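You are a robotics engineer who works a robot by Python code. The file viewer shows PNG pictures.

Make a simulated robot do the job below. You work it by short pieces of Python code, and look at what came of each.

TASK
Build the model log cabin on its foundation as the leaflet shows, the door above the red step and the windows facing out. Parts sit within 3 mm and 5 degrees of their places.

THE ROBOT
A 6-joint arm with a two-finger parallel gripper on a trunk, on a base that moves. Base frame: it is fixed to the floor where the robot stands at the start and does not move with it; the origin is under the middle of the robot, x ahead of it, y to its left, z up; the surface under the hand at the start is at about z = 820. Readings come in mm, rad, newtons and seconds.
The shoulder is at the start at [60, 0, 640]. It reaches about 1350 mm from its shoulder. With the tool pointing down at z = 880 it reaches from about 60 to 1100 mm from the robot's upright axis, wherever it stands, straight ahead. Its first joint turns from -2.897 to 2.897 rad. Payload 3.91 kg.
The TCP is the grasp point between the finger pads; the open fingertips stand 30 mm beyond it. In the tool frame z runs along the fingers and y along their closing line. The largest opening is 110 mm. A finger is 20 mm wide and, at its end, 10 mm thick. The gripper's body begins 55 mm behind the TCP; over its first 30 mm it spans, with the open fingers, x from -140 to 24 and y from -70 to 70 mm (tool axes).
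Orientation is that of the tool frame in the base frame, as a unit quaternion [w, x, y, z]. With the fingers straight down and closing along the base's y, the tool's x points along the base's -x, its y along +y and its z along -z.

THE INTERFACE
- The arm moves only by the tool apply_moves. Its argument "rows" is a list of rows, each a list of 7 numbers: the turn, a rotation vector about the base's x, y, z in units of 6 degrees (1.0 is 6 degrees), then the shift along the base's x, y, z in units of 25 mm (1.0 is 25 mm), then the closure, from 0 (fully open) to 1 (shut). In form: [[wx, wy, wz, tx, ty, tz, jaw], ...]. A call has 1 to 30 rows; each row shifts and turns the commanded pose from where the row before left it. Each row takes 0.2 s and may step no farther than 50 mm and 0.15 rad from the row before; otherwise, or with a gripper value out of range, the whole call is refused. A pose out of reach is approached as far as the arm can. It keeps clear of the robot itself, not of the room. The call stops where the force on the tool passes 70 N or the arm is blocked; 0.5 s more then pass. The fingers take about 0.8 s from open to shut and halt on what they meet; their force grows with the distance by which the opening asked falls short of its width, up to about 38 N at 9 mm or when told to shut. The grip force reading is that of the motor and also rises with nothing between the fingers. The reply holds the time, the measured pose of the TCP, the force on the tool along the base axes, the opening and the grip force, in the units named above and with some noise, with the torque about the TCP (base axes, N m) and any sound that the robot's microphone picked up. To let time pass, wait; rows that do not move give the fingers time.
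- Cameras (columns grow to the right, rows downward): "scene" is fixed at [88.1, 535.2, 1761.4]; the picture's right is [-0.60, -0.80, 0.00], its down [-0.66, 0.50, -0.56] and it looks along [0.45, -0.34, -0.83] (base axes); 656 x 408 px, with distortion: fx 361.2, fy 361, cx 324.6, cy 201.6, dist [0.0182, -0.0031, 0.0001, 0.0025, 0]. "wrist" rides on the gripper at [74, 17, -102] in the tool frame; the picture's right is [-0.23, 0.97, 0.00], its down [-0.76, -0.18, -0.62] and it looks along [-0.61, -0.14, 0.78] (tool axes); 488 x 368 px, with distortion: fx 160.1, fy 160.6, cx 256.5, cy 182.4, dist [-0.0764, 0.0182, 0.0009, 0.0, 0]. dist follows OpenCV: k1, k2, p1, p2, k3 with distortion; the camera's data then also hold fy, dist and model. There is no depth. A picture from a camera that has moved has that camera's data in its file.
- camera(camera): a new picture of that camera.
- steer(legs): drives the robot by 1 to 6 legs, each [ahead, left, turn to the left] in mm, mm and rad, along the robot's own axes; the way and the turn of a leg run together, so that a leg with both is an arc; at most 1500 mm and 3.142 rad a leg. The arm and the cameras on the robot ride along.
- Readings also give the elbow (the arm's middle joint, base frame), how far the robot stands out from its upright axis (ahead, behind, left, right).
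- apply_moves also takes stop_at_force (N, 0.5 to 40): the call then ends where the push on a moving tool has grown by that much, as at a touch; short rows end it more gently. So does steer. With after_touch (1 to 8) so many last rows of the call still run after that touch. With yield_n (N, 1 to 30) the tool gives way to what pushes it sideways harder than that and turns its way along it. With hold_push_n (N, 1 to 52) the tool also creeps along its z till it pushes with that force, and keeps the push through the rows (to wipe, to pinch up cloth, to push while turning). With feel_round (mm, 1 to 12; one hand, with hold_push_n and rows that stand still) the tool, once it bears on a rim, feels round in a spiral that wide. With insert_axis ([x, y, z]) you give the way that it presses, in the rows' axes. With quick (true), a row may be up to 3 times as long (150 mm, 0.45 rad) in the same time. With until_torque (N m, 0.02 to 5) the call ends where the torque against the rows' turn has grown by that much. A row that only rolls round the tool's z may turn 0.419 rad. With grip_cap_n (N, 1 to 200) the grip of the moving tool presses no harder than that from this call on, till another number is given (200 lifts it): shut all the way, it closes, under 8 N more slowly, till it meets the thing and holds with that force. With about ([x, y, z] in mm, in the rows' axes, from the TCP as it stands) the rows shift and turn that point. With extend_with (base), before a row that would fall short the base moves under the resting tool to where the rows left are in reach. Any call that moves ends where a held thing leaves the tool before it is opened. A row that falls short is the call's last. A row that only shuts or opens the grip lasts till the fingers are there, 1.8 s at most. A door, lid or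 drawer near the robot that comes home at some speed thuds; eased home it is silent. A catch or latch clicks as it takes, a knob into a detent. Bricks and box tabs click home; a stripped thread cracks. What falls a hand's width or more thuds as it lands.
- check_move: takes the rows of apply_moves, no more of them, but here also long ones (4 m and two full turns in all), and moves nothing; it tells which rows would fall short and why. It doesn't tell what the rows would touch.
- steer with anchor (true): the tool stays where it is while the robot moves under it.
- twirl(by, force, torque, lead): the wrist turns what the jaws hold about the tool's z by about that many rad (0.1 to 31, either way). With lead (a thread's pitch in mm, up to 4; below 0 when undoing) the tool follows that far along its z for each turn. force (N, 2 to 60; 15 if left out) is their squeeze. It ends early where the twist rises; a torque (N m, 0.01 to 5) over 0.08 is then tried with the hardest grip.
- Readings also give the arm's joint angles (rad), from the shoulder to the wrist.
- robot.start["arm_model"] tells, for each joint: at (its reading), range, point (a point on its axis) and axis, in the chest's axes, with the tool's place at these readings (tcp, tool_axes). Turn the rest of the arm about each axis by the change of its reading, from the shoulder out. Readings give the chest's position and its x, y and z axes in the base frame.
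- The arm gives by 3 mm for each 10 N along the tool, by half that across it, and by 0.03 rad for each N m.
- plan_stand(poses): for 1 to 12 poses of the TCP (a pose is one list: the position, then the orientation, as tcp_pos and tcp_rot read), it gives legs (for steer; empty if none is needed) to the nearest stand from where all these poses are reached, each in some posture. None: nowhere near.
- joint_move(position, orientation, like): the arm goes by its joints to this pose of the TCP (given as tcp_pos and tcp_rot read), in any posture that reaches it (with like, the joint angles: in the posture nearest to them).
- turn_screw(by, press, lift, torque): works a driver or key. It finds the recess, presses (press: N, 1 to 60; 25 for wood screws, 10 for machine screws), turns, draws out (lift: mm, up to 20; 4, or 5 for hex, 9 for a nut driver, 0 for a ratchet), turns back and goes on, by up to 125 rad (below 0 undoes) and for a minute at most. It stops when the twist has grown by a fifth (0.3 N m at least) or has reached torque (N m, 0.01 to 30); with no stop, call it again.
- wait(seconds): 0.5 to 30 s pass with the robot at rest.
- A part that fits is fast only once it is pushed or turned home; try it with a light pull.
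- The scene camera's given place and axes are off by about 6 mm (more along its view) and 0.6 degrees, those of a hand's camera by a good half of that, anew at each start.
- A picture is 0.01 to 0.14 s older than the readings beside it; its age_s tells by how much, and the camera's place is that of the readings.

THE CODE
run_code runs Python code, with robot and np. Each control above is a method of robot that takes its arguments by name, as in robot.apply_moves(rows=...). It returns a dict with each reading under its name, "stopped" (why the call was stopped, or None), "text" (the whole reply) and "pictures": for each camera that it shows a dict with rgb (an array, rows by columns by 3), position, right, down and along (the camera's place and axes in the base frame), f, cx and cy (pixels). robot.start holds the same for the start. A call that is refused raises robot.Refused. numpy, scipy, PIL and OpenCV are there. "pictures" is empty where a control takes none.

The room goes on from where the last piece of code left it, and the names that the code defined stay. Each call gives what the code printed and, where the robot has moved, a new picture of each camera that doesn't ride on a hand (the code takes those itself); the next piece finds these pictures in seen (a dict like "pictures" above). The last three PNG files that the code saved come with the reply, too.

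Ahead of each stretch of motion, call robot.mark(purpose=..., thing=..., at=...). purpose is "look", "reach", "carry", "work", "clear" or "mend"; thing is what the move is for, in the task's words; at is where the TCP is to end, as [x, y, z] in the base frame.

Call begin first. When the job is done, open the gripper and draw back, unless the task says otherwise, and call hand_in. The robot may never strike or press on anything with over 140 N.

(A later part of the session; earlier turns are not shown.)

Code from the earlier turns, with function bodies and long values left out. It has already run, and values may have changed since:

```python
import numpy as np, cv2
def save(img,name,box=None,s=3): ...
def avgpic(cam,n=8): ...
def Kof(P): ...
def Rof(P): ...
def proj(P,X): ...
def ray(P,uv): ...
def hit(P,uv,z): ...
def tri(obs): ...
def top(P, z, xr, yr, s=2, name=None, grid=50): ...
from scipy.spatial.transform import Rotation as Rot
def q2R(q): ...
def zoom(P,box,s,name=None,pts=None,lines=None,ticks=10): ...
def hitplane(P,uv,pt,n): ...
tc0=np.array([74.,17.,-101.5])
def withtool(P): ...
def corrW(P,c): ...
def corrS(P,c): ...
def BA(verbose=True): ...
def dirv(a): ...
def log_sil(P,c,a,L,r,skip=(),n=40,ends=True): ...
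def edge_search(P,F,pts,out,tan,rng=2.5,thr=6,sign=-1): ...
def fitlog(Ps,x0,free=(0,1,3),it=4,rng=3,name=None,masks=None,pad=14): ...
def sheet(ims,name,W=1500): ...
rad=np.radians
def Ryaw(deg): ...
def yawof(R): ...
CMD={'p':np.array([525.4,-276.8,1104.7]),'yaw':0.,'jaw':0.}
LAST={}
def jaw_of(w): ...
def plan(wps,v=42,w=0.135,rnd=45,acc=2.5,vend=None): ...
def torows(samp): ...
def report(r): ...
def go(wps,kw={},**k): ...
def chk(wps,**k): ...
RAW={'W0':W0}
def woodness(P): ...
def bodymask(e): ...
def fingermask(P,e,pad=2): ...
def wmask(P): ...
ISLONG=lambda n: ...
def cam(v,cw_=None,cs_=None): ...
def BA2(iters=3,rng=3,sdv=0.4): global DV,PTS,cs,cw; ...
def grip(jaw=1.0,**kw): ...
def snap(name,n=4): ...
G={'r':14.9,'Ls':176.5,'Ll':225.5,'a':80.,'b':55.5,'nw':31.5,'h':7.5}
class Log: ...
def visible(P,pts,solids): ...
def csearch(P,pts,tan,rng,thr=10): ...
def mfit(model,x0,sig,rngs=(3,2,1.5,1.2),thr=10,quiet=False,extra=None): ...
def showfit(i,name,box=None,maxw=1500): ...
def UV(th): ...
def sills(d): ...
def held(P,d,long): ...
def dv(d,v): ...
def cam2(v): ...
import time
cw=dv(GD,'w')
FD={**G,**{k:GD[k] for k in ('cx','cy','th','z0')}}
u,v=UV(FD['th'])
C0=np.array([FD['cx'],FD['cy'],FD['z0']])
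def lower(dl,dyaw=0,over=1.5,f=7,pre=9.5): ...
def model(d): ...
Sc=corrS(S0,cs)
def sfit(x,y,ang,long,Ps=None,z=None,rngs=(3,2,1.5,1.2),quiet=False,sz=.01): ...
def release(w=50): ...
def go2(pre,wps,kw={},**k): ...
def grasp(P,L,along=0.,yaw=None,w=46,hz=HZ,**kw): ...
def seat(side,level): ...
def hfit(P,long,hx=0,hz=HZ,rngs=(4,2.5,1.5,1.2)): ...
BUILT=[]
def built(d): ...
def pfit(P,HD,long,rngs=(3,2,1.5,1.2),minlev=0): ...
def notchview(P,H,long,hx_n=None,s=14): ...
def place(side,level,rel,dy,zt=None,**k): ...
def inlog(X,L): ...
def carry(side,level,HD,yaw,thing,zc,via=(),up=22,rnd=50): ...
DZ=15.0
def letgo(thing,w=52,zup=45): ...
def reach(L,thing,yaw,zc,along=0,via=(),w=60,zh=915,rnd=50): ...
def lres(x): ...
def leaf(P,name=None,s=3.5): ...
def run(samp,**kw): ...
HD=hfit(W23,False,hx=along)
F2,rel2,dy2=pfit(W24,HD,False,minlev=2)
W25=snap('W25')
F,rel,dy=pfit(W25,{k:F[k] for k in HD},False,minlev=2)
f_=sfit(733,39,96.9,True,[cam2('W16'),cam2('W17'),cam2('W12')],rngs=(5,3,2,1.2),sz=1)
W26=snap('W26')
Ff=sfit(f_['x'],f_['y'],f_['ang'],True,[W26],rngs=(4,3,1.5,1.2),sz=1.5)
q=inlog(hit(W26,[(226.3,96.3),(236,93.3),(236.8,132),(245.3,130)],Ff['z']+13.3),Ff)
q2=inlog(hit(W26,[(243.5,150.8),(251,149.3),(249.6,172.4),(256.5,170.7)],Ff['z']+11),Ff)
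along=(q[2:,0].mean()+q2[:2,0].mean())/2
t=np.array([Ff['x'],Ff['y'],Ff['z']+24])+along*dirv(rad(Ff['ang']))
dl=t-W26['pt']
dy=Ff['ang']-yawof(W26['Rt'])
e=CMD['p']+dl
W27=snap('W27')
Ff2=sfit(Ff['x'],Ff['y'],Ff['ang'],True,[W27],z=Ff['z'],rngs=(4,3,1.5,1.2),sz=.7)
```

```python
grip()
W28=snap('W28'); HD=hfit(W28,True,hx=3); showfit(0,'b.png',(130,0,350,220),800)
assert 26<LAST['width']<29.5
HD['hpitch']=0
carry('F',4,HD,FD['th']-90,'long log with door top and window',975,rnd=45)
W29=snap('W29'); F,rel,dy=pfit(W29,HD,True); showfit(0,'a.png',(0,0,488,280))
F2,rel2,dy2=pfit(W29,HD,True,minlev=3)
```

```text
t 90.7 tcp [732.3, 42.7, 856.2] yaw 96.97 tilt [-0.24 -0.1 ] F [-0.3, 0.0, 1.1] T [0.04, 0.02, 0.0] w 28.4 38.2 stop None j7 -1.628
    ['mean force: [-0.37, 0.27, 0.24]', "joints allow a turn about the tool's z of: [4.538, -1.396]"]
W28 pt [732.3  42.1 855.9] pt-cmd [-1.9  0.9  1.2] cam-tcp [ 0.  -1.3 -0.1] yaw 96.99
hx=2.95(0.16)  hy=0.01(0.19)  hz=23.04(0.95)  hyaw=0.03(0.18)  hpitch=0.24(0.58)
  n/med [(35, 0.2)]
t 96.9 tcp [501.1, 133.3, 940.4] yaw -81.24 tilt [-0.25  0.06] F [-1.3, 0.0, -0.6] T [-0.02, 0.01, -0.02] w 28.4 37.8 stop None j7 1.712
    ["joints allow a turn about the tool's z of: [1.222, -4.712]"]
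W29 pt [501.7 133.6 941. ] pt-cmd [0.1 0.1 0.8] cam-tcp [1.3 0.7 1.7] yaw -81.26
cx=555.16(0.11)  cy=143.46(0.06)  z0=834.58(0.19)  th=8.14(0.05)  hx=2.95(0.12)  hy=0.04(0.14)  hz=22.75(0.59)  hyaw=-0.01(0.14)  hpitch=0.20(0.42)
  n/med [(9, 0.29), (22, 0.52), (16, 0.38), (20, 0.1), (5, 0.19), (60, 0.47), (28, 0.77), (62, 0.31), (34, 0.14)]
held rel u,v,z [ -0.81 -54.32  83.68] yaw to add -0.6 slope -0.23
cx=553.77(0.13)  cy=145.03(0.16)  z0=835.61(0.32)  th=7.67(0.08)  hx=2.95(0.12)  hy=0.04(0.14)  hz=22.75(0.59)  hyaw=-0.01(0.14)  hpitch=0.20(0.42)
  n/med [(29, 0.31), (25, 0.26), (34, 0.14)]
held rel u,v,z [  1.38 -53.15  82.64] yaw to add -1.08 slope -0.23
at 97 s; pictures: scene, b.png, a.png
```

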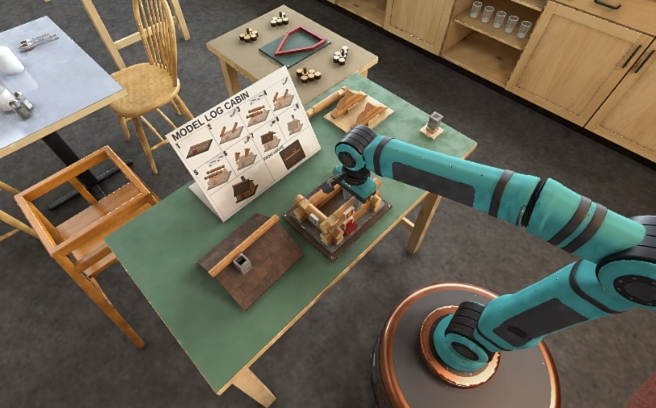

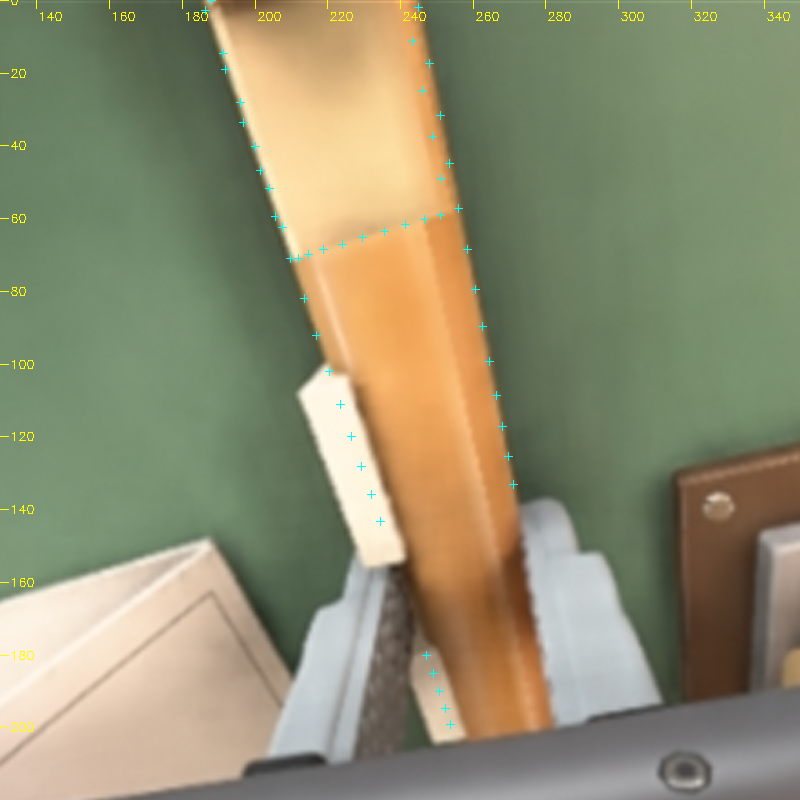

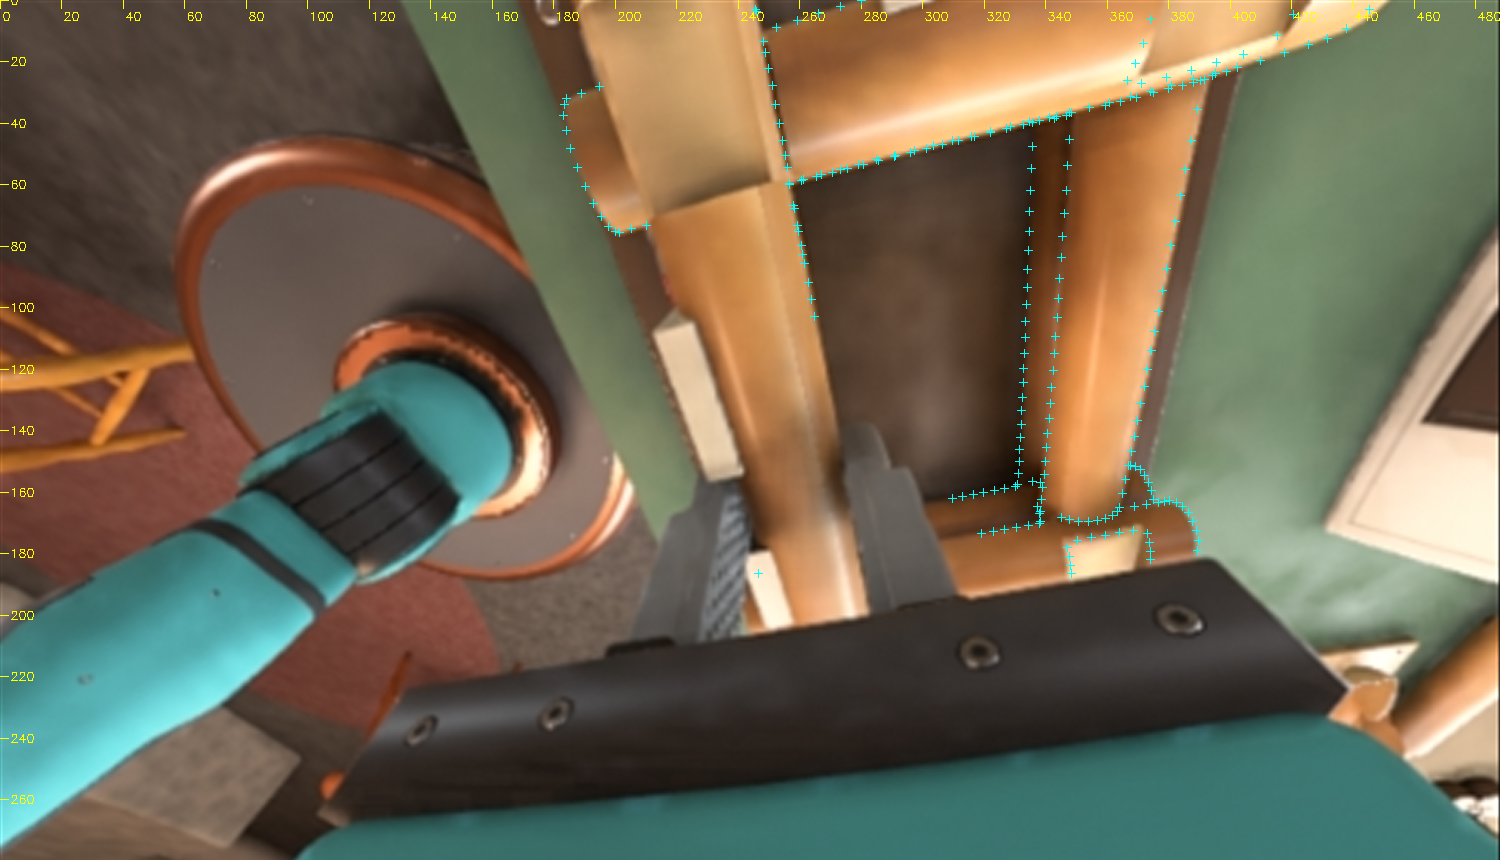

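```python
def visible(P,pts,solids,own=None):
    d=P['position']-pts; d/=np.linalg.norm(d,axis=1,keepdims=True)
    ts=np.r_[np.arange(1,30,1.),np.arange(30,130,2.)]; X=pts[:,None]+d[:,None]*ts[None,:,None]
    ok=np.ones(len(pts),bool)
    for s in solids:
        sd=s.sdf(X); isown=np.median(np.abs(s.sdf(pts)))<0.05
        ok&=sd.min(1)>(-.15 if isown else 1.5)
    return ok
LO={}
def built(d,only=None):
    u_,v_=UV(d['th']); c=np.array([d['cx'],d['cy'],d['z0']]); out=[]
    for side,lv in (only or BUILT):
        n=side+str(lv); g=lambda k:d.get(n+k,LO.get(n+k,0))
        o={'R':80*u_,'L':-80*u_,'F':-55*v_,'B':55*v_}[side]+g('u')*u_+g('v')*v_
        out.append(Log(c+o+[0,0,DZ*lv+g('z')],rad(d['th']+g('a')-(90 if side in 'FB' else 0)),side in 'FB',d))
    return out
VI={}   # view -> (n built, held dict or None, long)
VI['W20']=(4,dict(hx=-28.68,hy=-.1,hz=23.7),False); VI['W21']=(4,dict(hx=-28.68,hy=-.1,hz=23.7),False)
VI['W24']=(5,dict(hx=29.7,hy=0,hz=23.3),False); VI['W25']=(5,dict(hx=29.7,hy=0,hz=23.3),False)
VI['W26']=(6,None,True); VI['W27']=(6,None,True); VI['W29']=(6,dict(hx=2.95,hy=0,hz=23),True)
def jfit(vs,free,rngs=(2.5,1.5,1.2)):
    def model(d):
        out=[]
        for v_ in vs:
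            n,H,lg=VI[v_]; P=corrW(RAW[v_],cw+dv(d,v_)); oc=[held(cam2(v_),{**G,**H},lg)] if H else []
            out.append((P,sills(d)+built(d,BUILT[:n]),oc))
        return out
    d0=dict(FD); sig={}
    for v_ in vs:
        for i,k in enumerate('xyzabc'): d0[v_+k]=0; sig[v_+k]=.8 if i<3 else .0015
    for n in free:
        for k,s_ in zip('uvza',(.7,.7,.25,.3)): d0[n+k]=LO.get(n+k,0); sig[n+k]=s_
    D=mfit(model,d0,sig,rngs=rngs,quiet=True)
    for n in free:
        for k in 'uvza': LO[n+k]=D[n+k]
        print(n,[round(D[n+k],2) for k in 'uvza'])
    print({v_:np.r_[dv(D,v_)[:3],np.degrees(dv(D,v_)[3:])].round(2).tolist() for v_ in vs})
    return D
def heldrel(v_,D,H,long):
    P=cam2(v_); e=dv(D,v_); Rr=Rot.from_rotvec(e[3:]).as_matrix()
    Q=dict(P); Q['Rt']=P['Rt']@Rr; Q['pt']=corrW(RAW[v_],cw+e)['position']-Q['Rt']@(tc0+cw[:3])
    h=held(Q,{**G,**H},long); rel=np.array([u,v,[0,0,1]])@(h.c-C0); dy=(FD['th']-np.degrees(np.arctan2(h.ax[1],h.ax[0]))+45)%90-45
    print('held rel',rel.round(2),'dyaw',round(dy,2)); return rel,dy
u,v=UV(FD['th'])
t=time.time(); D=jfit(['W20','W21','W24','W25','W26','W29'],['R1','L1','F2','B2','R3','L3']); print(time.time()-t)
rel,dy=heldrel('W29',D,HD,True); showfit(5,'a.png',(160,0,460,220)); showfit(4,'b.png',(300,80,488,240))
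```

```text
R1 [0.56, -0.1, 0.06, -0.3]
L1 [0.03, -0.22, 0.09, -0.46]
F2 [-0.44, -0.72, 0.14, -0.09]
B2 [0.04, -0.64, 0.02, -0.36]
R3 [-0.28, -1.9, -0.18, -0.21]
L3 [0.2, 1.15, 0.13, 0.66]
{'W20': [0.16, 0.06, -0.01, -0.01, -0.02, -0.01], 'W21': [0.33, 0.28, -0.0, -0.02, 0.03, -0.02], 'W24': [0.71, -0.79, 0.39, 0.05, -0.01, 0.02], 'W25': [0.9, 0.05, 0.1, 0.02, -0.01, -0.0], 'W26': [0.38, -0.18, 0.37, 0.03, 0.01, -0.0], 'W29': [1.46, 0.01, 0.54, 0.01, -0.02, -0.12]}
153.03348326683044
held rel [ -0.13 -54.26  81.75] dyaw -0.5
at 97 s; pictures: a.png, b.png
```

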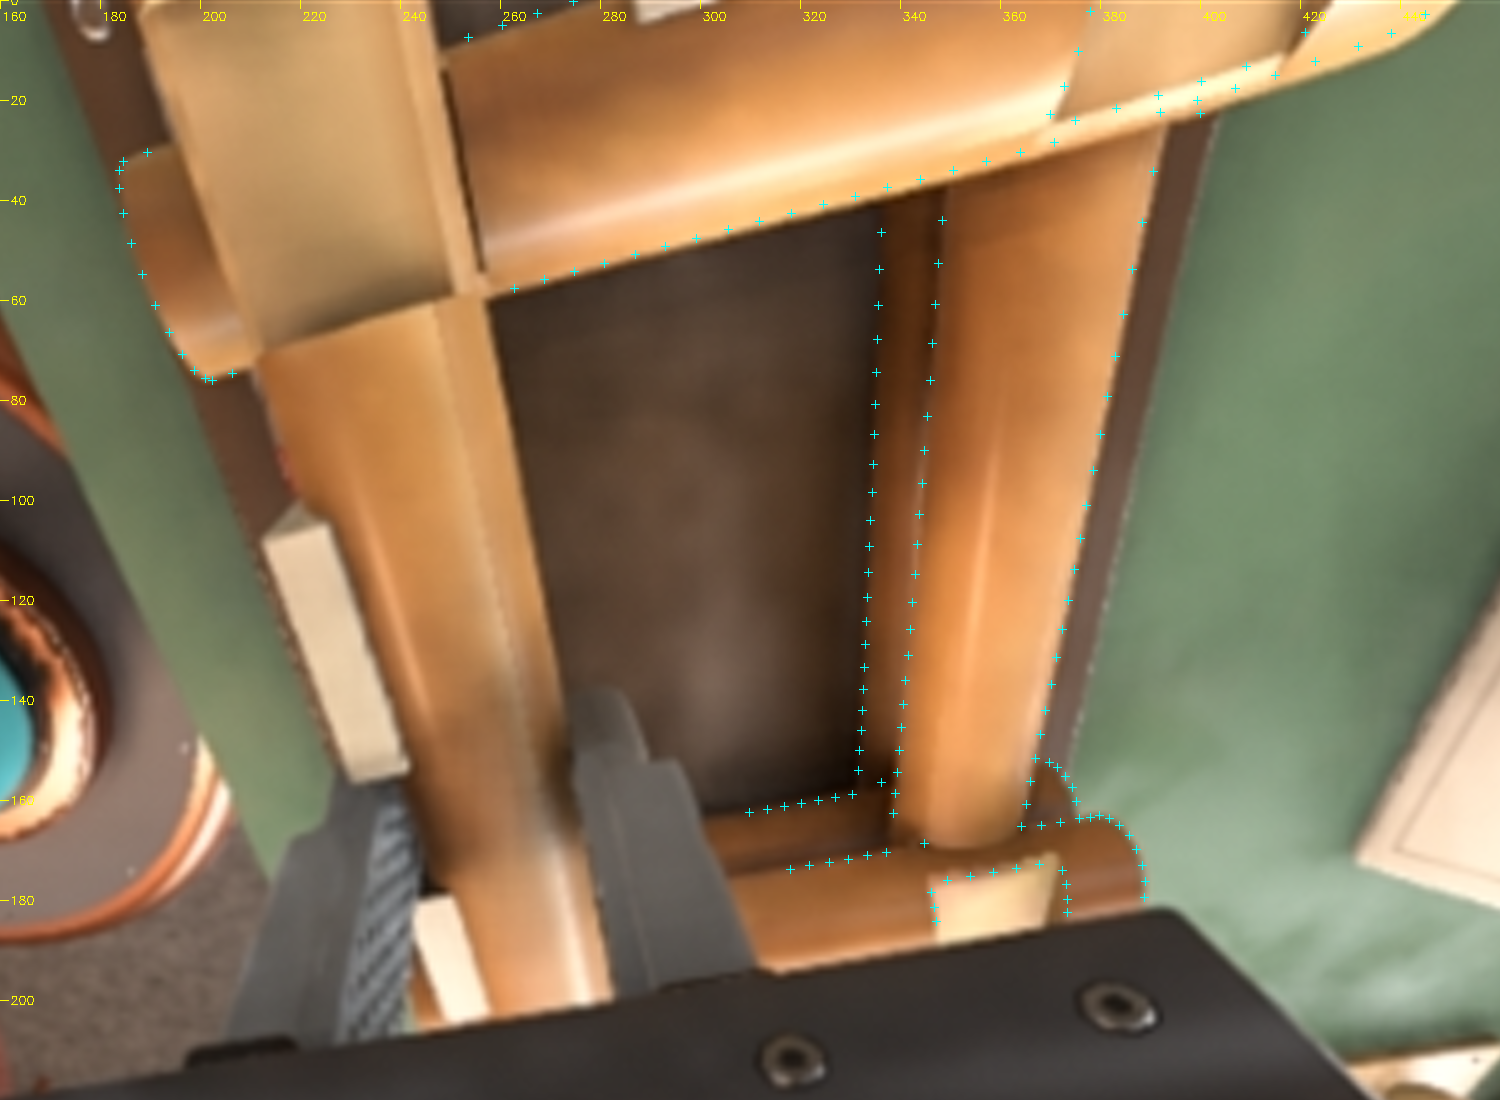

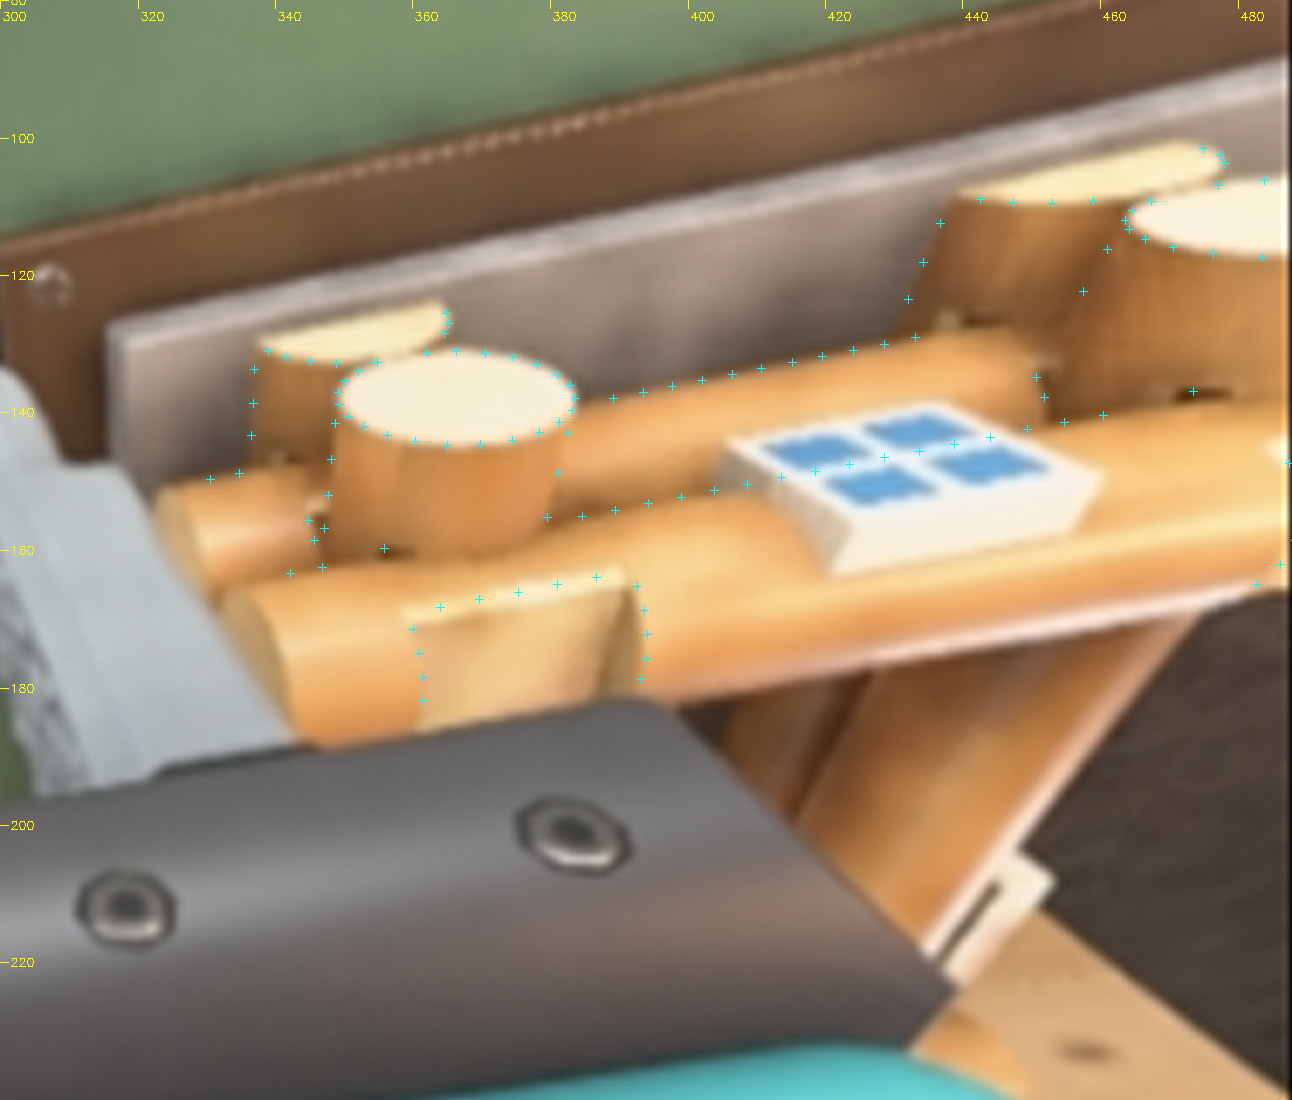

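```python
LO['L3u']=1.0; LO['L3a']=0.3
place('F',4,rel+[-0.3,0.2,0],dy-0.1,over=1.5,f=8)
W30=snap('W30'); F,rel,dy=pfit(W30,HD,True); showfit(0,'a.png',(130,0,488,240))
```

```text
aim cmd [500.8 133.  918.5]
t 99.2 tcp [498.4, 133.3, 918.8] yaw -82.3 tilt [-0.17  0.15] F [0.3, 0.7, -0.4] T [-0.06, -0.02, 0.05] w 28.4 38.2 stop None j7 1.73
    ["joints allow a turn about the tool's z of: [1.222, -4.712]"]
W30 pt [499.1 133.4 919.1] pt-cmd [-1.6  0.3  2.1] cam-tcp [1.5 0.1 1.2] yaw -82.21
cx=553.86(0.08)  cy=145.10(0.09)  z0=836.70(0.15)  th=8.23(0.06)  hx=2.94(0.12)  hy=0.13(0.16)  hz=22.80(0.59)  hyaw=0.04(0.14)  hpitch=0.19(0.42)
  n/med [(0, 0), (18, 0.22), (13, 0.64), (0, 0), (0, 0), (41, 0.25), (16, 0.36), (43, 0.28), (36, 0.39)]
held rel u,v,z [  0.84 -55.76  59.63] yaw to add 0.48 slope -0.2
at 99 s; pictures: scene, a.png
```

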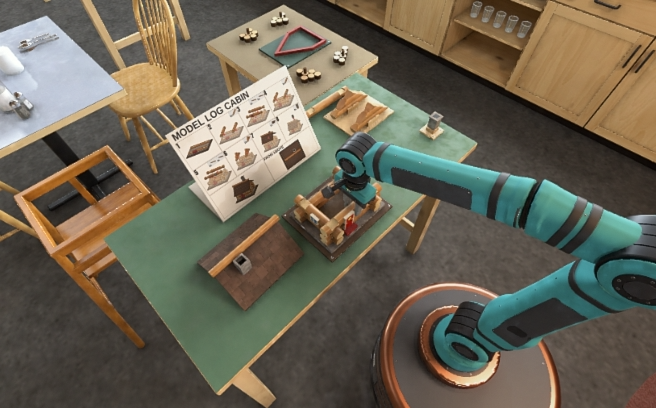

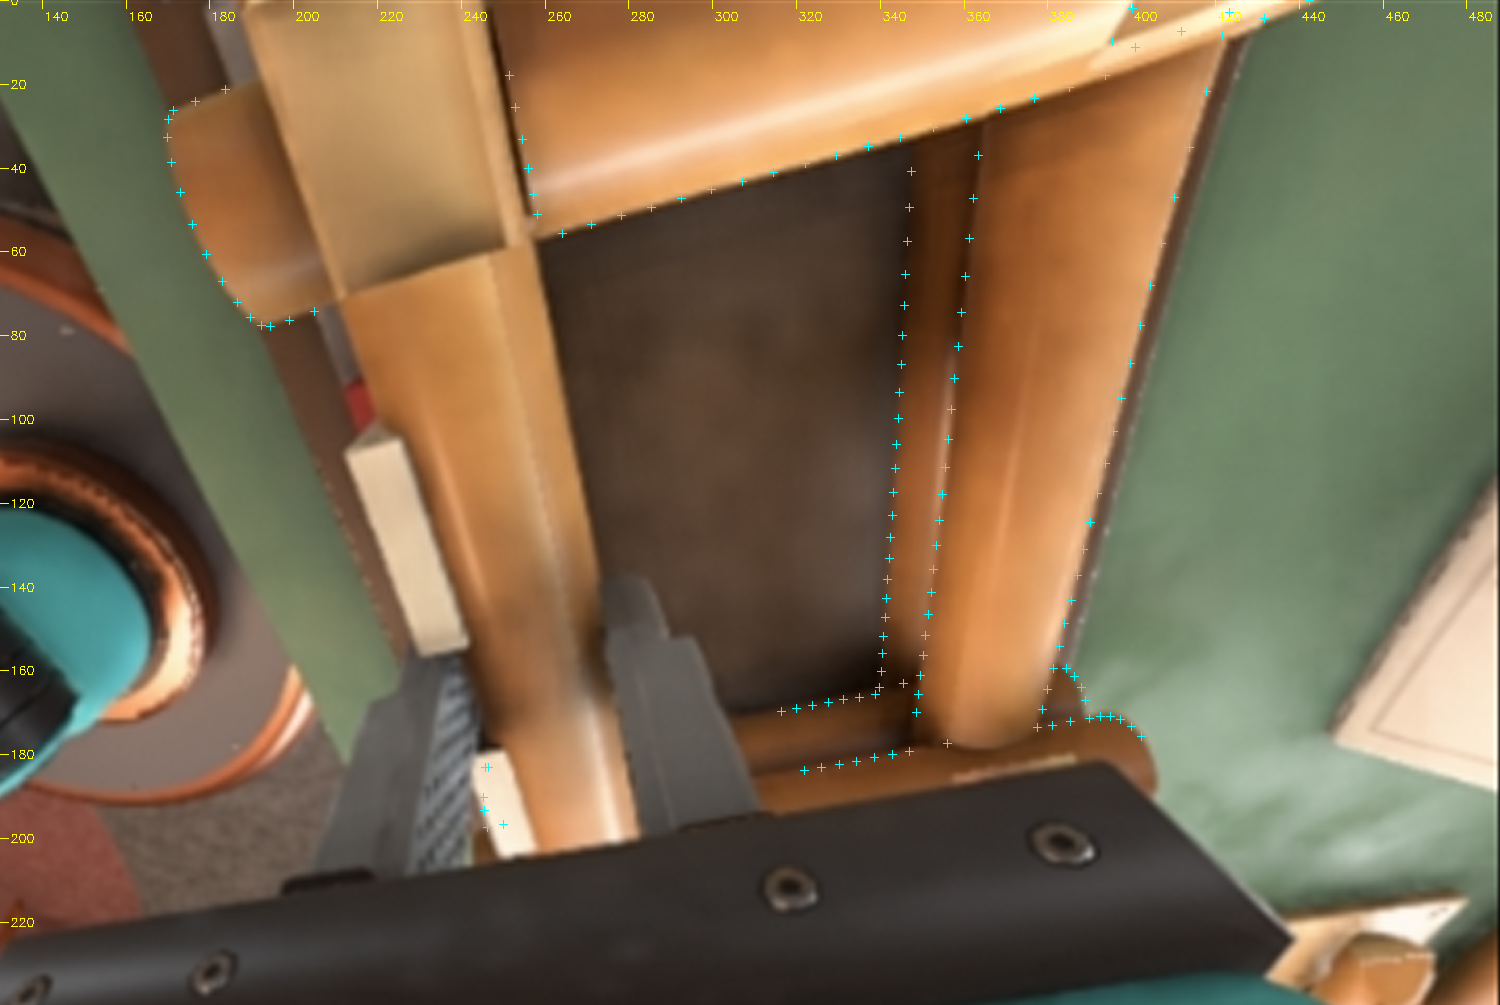

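```python
letgo('long log with door top and window'); BUILT.append(('F',4)); LO.update(F4u=.8,F4v=-.7,F4a=-.45)
h_=sfit(969,-117.5,-82.5,True,[Sc,W26],rngs=(4,3,2,1.2),sz=.5)
chk([[500,133,990],[780,-110,990],[h_['x'],h_['y'],990],[h_['x'],h_['y'],856]])
reach(h_,'second plain long log',h_['ang'],990,via=[[780,-110,990,-82.4]],w=58,zh=925,rnd=70)
W31=snap('W31'); Hf=sfit(h_['x'],h_['y'],h_['ang'],True,[W31],rngs=(5,3,1.5,1.2),sz=1.5)
showfit(0,'a.png',(0,0,488,280)); zoom(W31,(0,40,240,280),6,'b.png')
```

```text
t 100.0 tcp [498.8, 133.7, 918.6] yaw -82.3 tilt [-0.32 -0.02] F [0.0, 0.1, -0.6] T [0.03, 0.03, 0.01] w 52.2 0.0 stop None j7 1.73
    ['mean force: [0.08, 0.22, 0.5]', "joints allow a turn about the tool's z of: [1.222, -4.712]"]
x=968.69(0.49)  y=-117.15(0.11)  z=831.78(0.39)  ang=-82.37(0.25)  roll=-0.00(0.01)
  n/med [(107, 0.21), (37, 0.37)]
20 rows: every row is in reach
t 104.0 tcp [967.7, -118.6, 927.2] yaw -82.13 tilt [ 0.17 -0.15] F [-0.7, -0.3, -0.4] T [0.03, -0.03, -0.02] w 57.9 0.1 stop None j7 1.302
    ["joints allow a turn about the tool's z of: [1.571, -4.189]"]
W31 pt [ 967.9 -118.3  927.2] pt-cmd [-1.6  0.   2.2] cam-tcp [0.5 0.5 0.5] yaw -82.11
x=969.95(0.10)  y=-116.94(0.09)  z=831.71(0.28)  ang=-82.74(0.07)  roll=0.00(0.01)
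  n/med [(126, 0.11)]
at 104 s; pictures: scene, a.png, b.png
```

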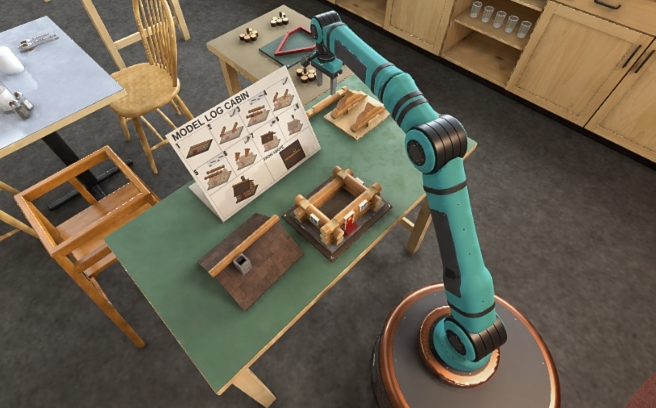

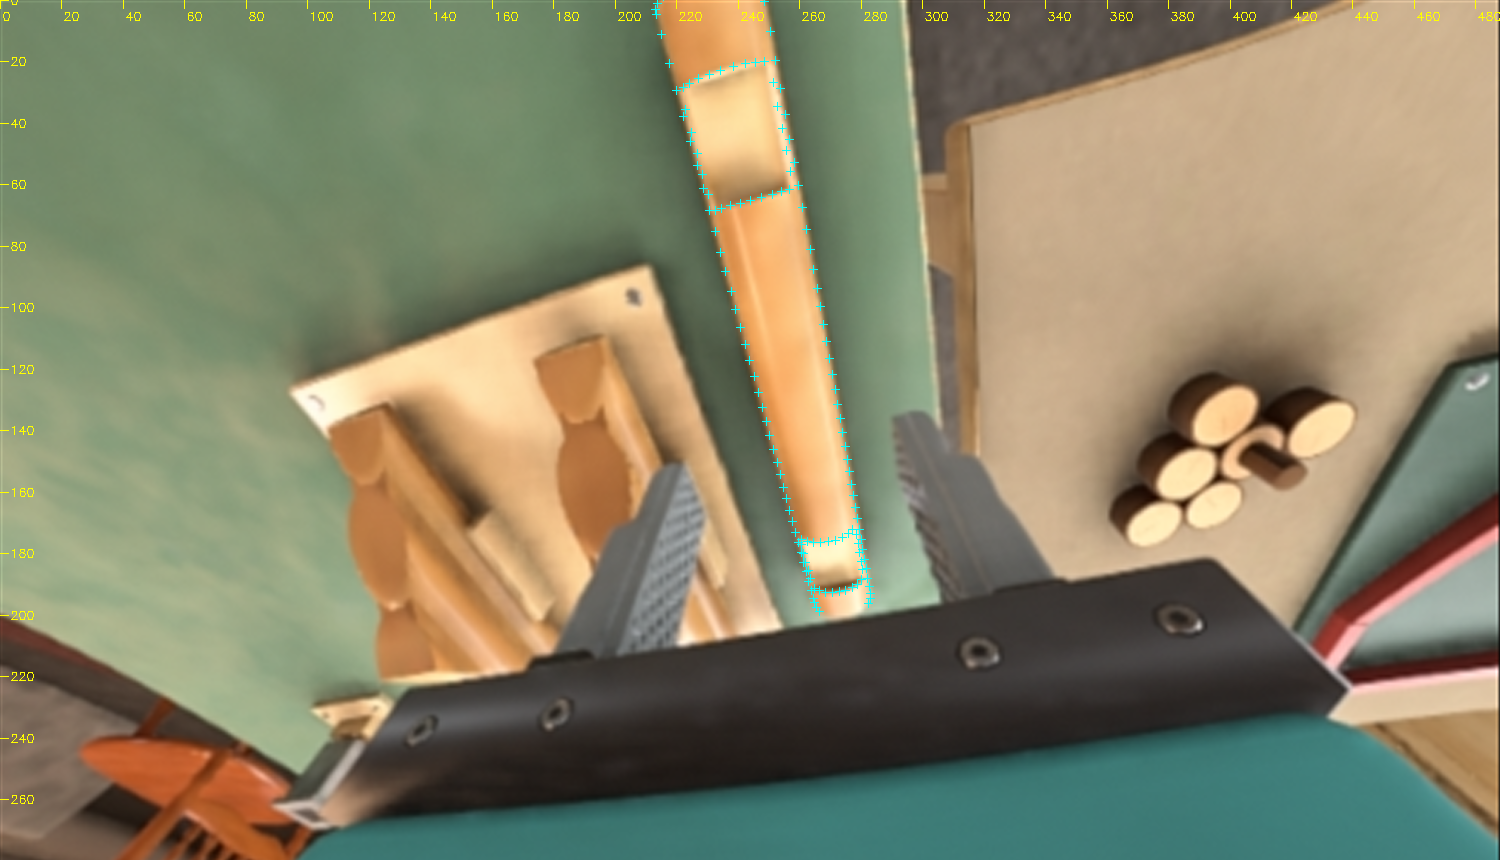

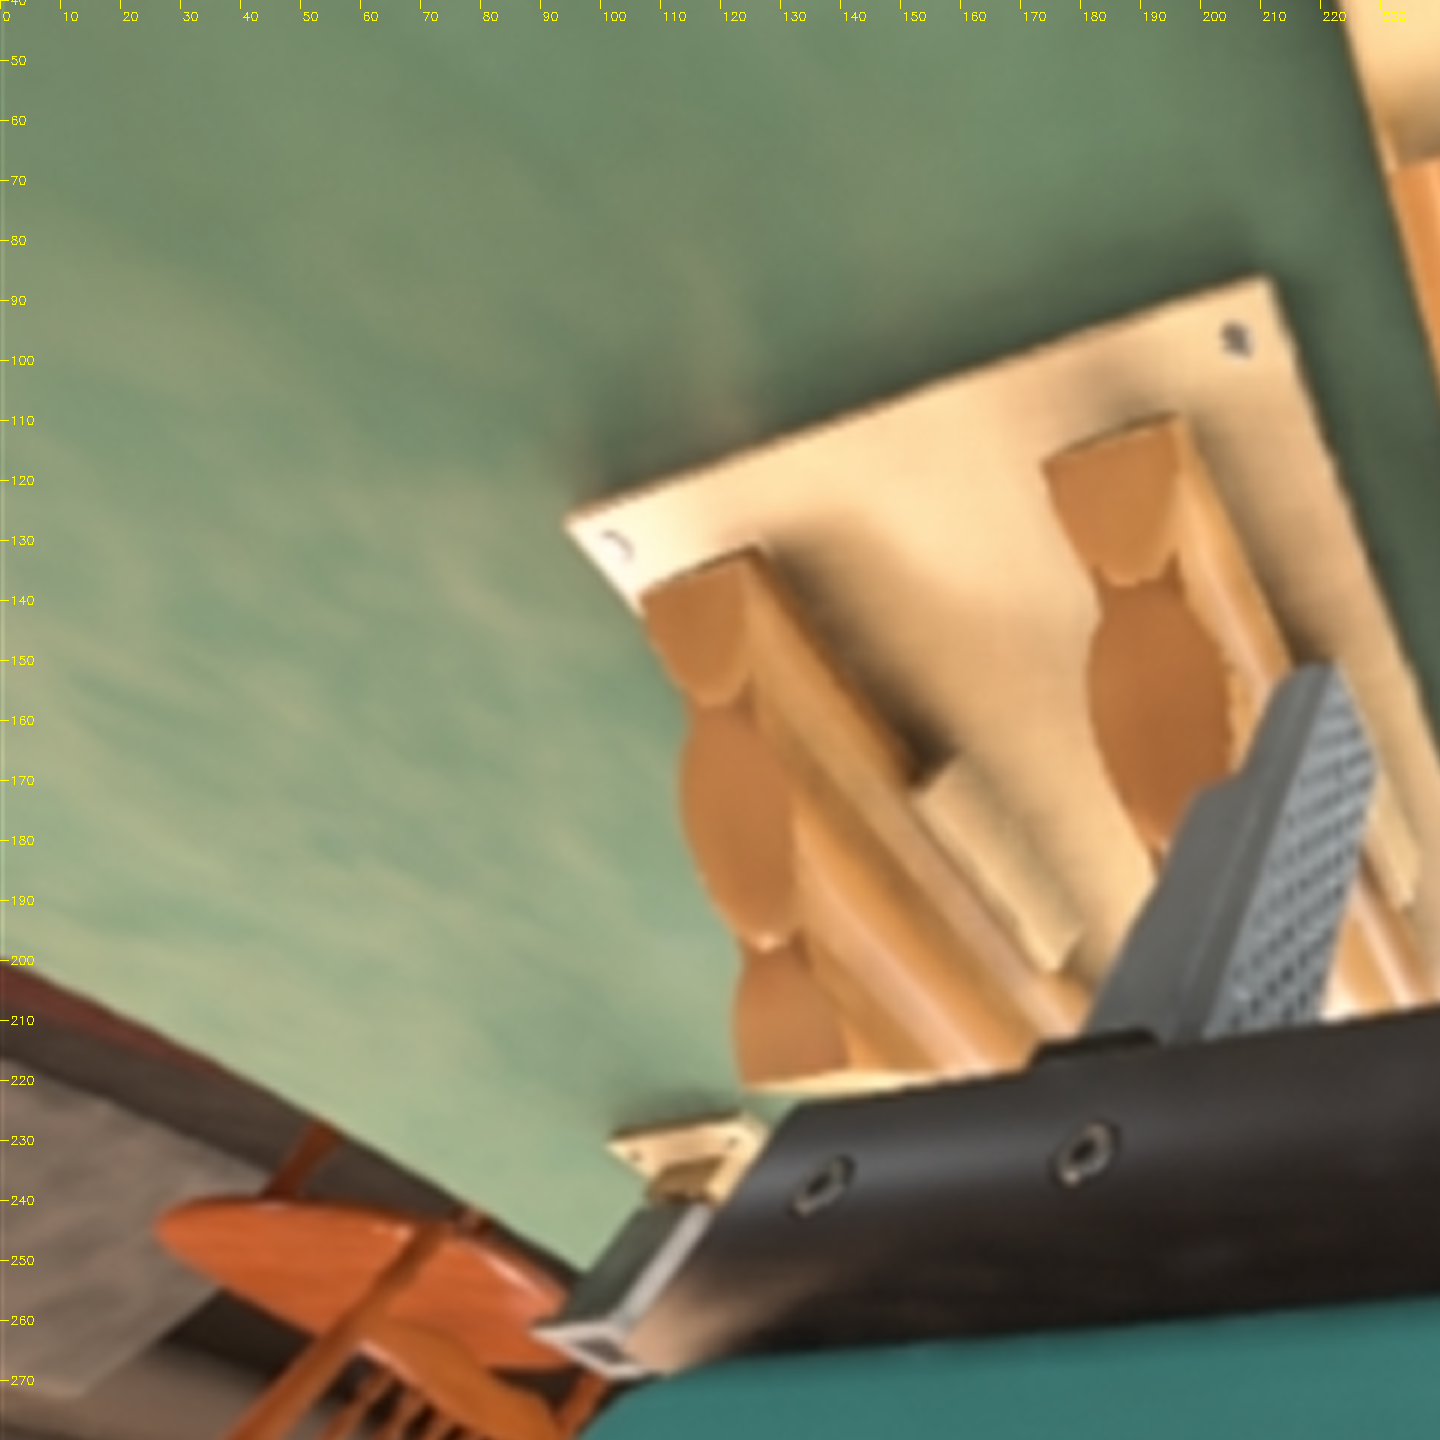

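```python
for nm,o in {'near apex -x':[('W18',(84.5,170)),('W31',(123.5,221)),('W1',(11,196.8))],'near apex +x':[('W18',(75.5,185.5)),('W31',(142,218.5)),('W1',(3,206.5))],
 'near left tip -x':[('W18',(187,184.5)),('W31',(106.5,139)),('W1',(125.5,201.3))],'near left tip +x':[('W18',(176,194)),('W31',(127,131)),('W1',(115.5,208.5))],
 'far left tip -x':[('W18',(152.5,211.5)),('W31',(173.5,117.3)),('W1',(101,218.5))]}.items():
    X,e=tri([(cam2(a),b_) for a,b_ in o]); print(nm,X.round(1),e)
print(tri([(cam2('W18'),(56,214)),(Sc,(348,91.5))]))
zoom(cam2('W18'),(0,50,210,240),7,'a.png')
```

```text
near apex -x [ 787.2 -193.6  901.1] [array([-0.46, -0.07]), array([0. , 0.1]), array([0.8 , 0.02])]
near apex +x [ 816.  -189.6  900.9] [array([-1.39, -0.11]), array([-0.23, -0.54]), array([0.36, 0.02])]
near left tip -x [ 773.1 -107.5  837. ] [array([ 0.34, -0.63]), array([ 0.06, -0.21]), array([-0.47,  0.49])]
near left tip +x [ 805.5 -102.   835.8] [array([-1.04,  0.07]), array([-0.14,  0.26]), array([ 1.12, -0.03])]
far left tip -x [871.1 -93.8 833.6] [array([ 0.39, -1.12]), array([ 0.1 , -0.17]), array([-0.55,  0.95])]
(array([ 911.21998003, -179.58328352,  889.31872757]), [array([-0.26,  0.06]), array([-0.02,  0.05])])
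at 104 s; pictures: a.png
```

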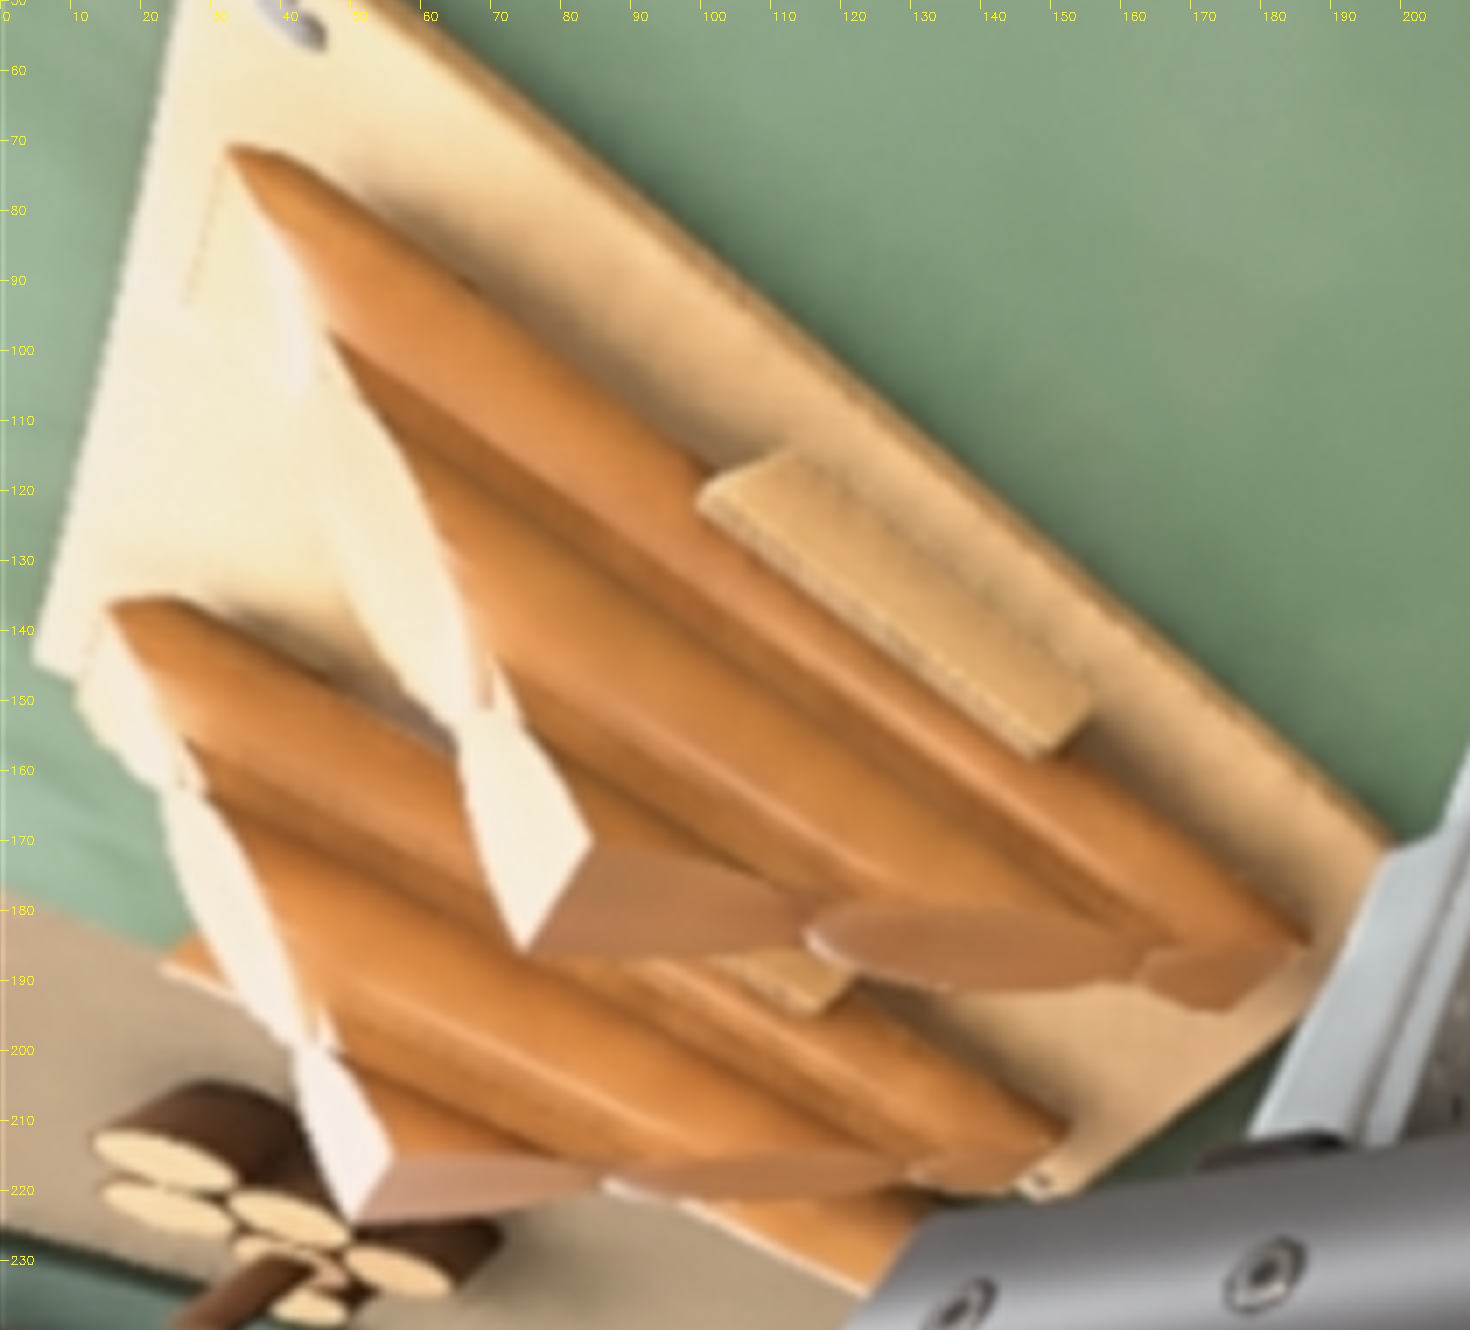

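```python
grasp(W31,Hf,w=46,hz=24.3)
W32=snap('W32'); HD=hfit(W32,True,hx=0); showfit(0,'b.png',(60,0,350,240),900)
assert 26<LAST['width']<29.5
HD['hpitch']=0
carry('B',4,HD,FD['th']-90,'second plain long log',980,via=[[740,-100,980,-82]],rnd=60)
W33=snap('W33'); F,rel,dy=pfit(W33,HD,True); showfit(0,'a.png',(0,0,488,280))
F2,rel2,dy2=pfit(W33,HD,True,minlev=3)
```

```text
grasp dl [  2.    1.4 -71.2] -0.63
t 106.3 tcp [970.5, -114.9, 854.2] yaw -82.71 tilt [-0.17  0.15] F [0.6, -0.1, 1.1] T [-0.03, -0.01, 0.0] w 28.4 37.7 stop None j7 1.316
    ['mean force: [0.03, -0.11, 1.02]', "joints allow a turn about the tool's z of: [1.571, -4.189]"]
W32 pt [ 970.5 -115.8  855.2] pt-cmd [-1.   1.2  1.4] cam-tcp [ 0.  -1.7  2.5] yaw -82.72
hx=-1.20(0.11)  hy=-0.08(0.17)  hz=23.18(0.70)  hyaw=0.08(0.14)  hpitch=-0.14(0.44)
  n/med [(50, 0.1)]
t 110.4 tcp [608.9, 154.7, 942.2] yaw -81.72 tilt [-0.15 -0.17] F [0.7, -0.8, -0.5] T [0.01, 0.01, 0.03] w 28.4 37.8 stop None j7 1.702
    ["joints allow a turn about the tool's z of: [1.222, -4.712]"]
W33 pt [608.5 154.4 943. ] pt-cmd [-1.5  0.8  2.6] cam-tcp [-0.8 -0.5  2. ] yaw -81.71
cx=553.95(0.12)  cy=145.94(0.07)  z0=834.56(0.14)  th=8.21(0.06)  hx=-1.21(0.09)  hy=-0.04(0.14)  hz=23.17(0.49)  hyaw=0.06(0.12)  hpitch=-0.20(0.32)
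  n/med [(20, 0.15), (0, 0), (0, 0), (0, 0), (26, 0.69), (0, 0), (4, 0.79), (55, 0.2), (71, 0.19), (46, 0.1)]
held rel u,v,z [ 0.66 55.09 85.24] yaw to add -0.03 slope 0.42
cx=553.91(0.12)  cy=145.92(0.06)  z0=834.57(0.14)  th=8.19(0.06)  hx=-1.21(0.09)  hy=-0.04(0.14)  hz=23.17(0.49)  hyaw=0.06(0.12)  hpitch=-0.20(0.32)
  n/med [(4, 0.79), (55, 0.11), (71, 0.19), (46, 0.1)]
held rel u,v,z [ 0.64 55.14 85.24] yaw to add -0.05 slope 0.42
at 110 s; pictures: scene, b.png, a.png
```

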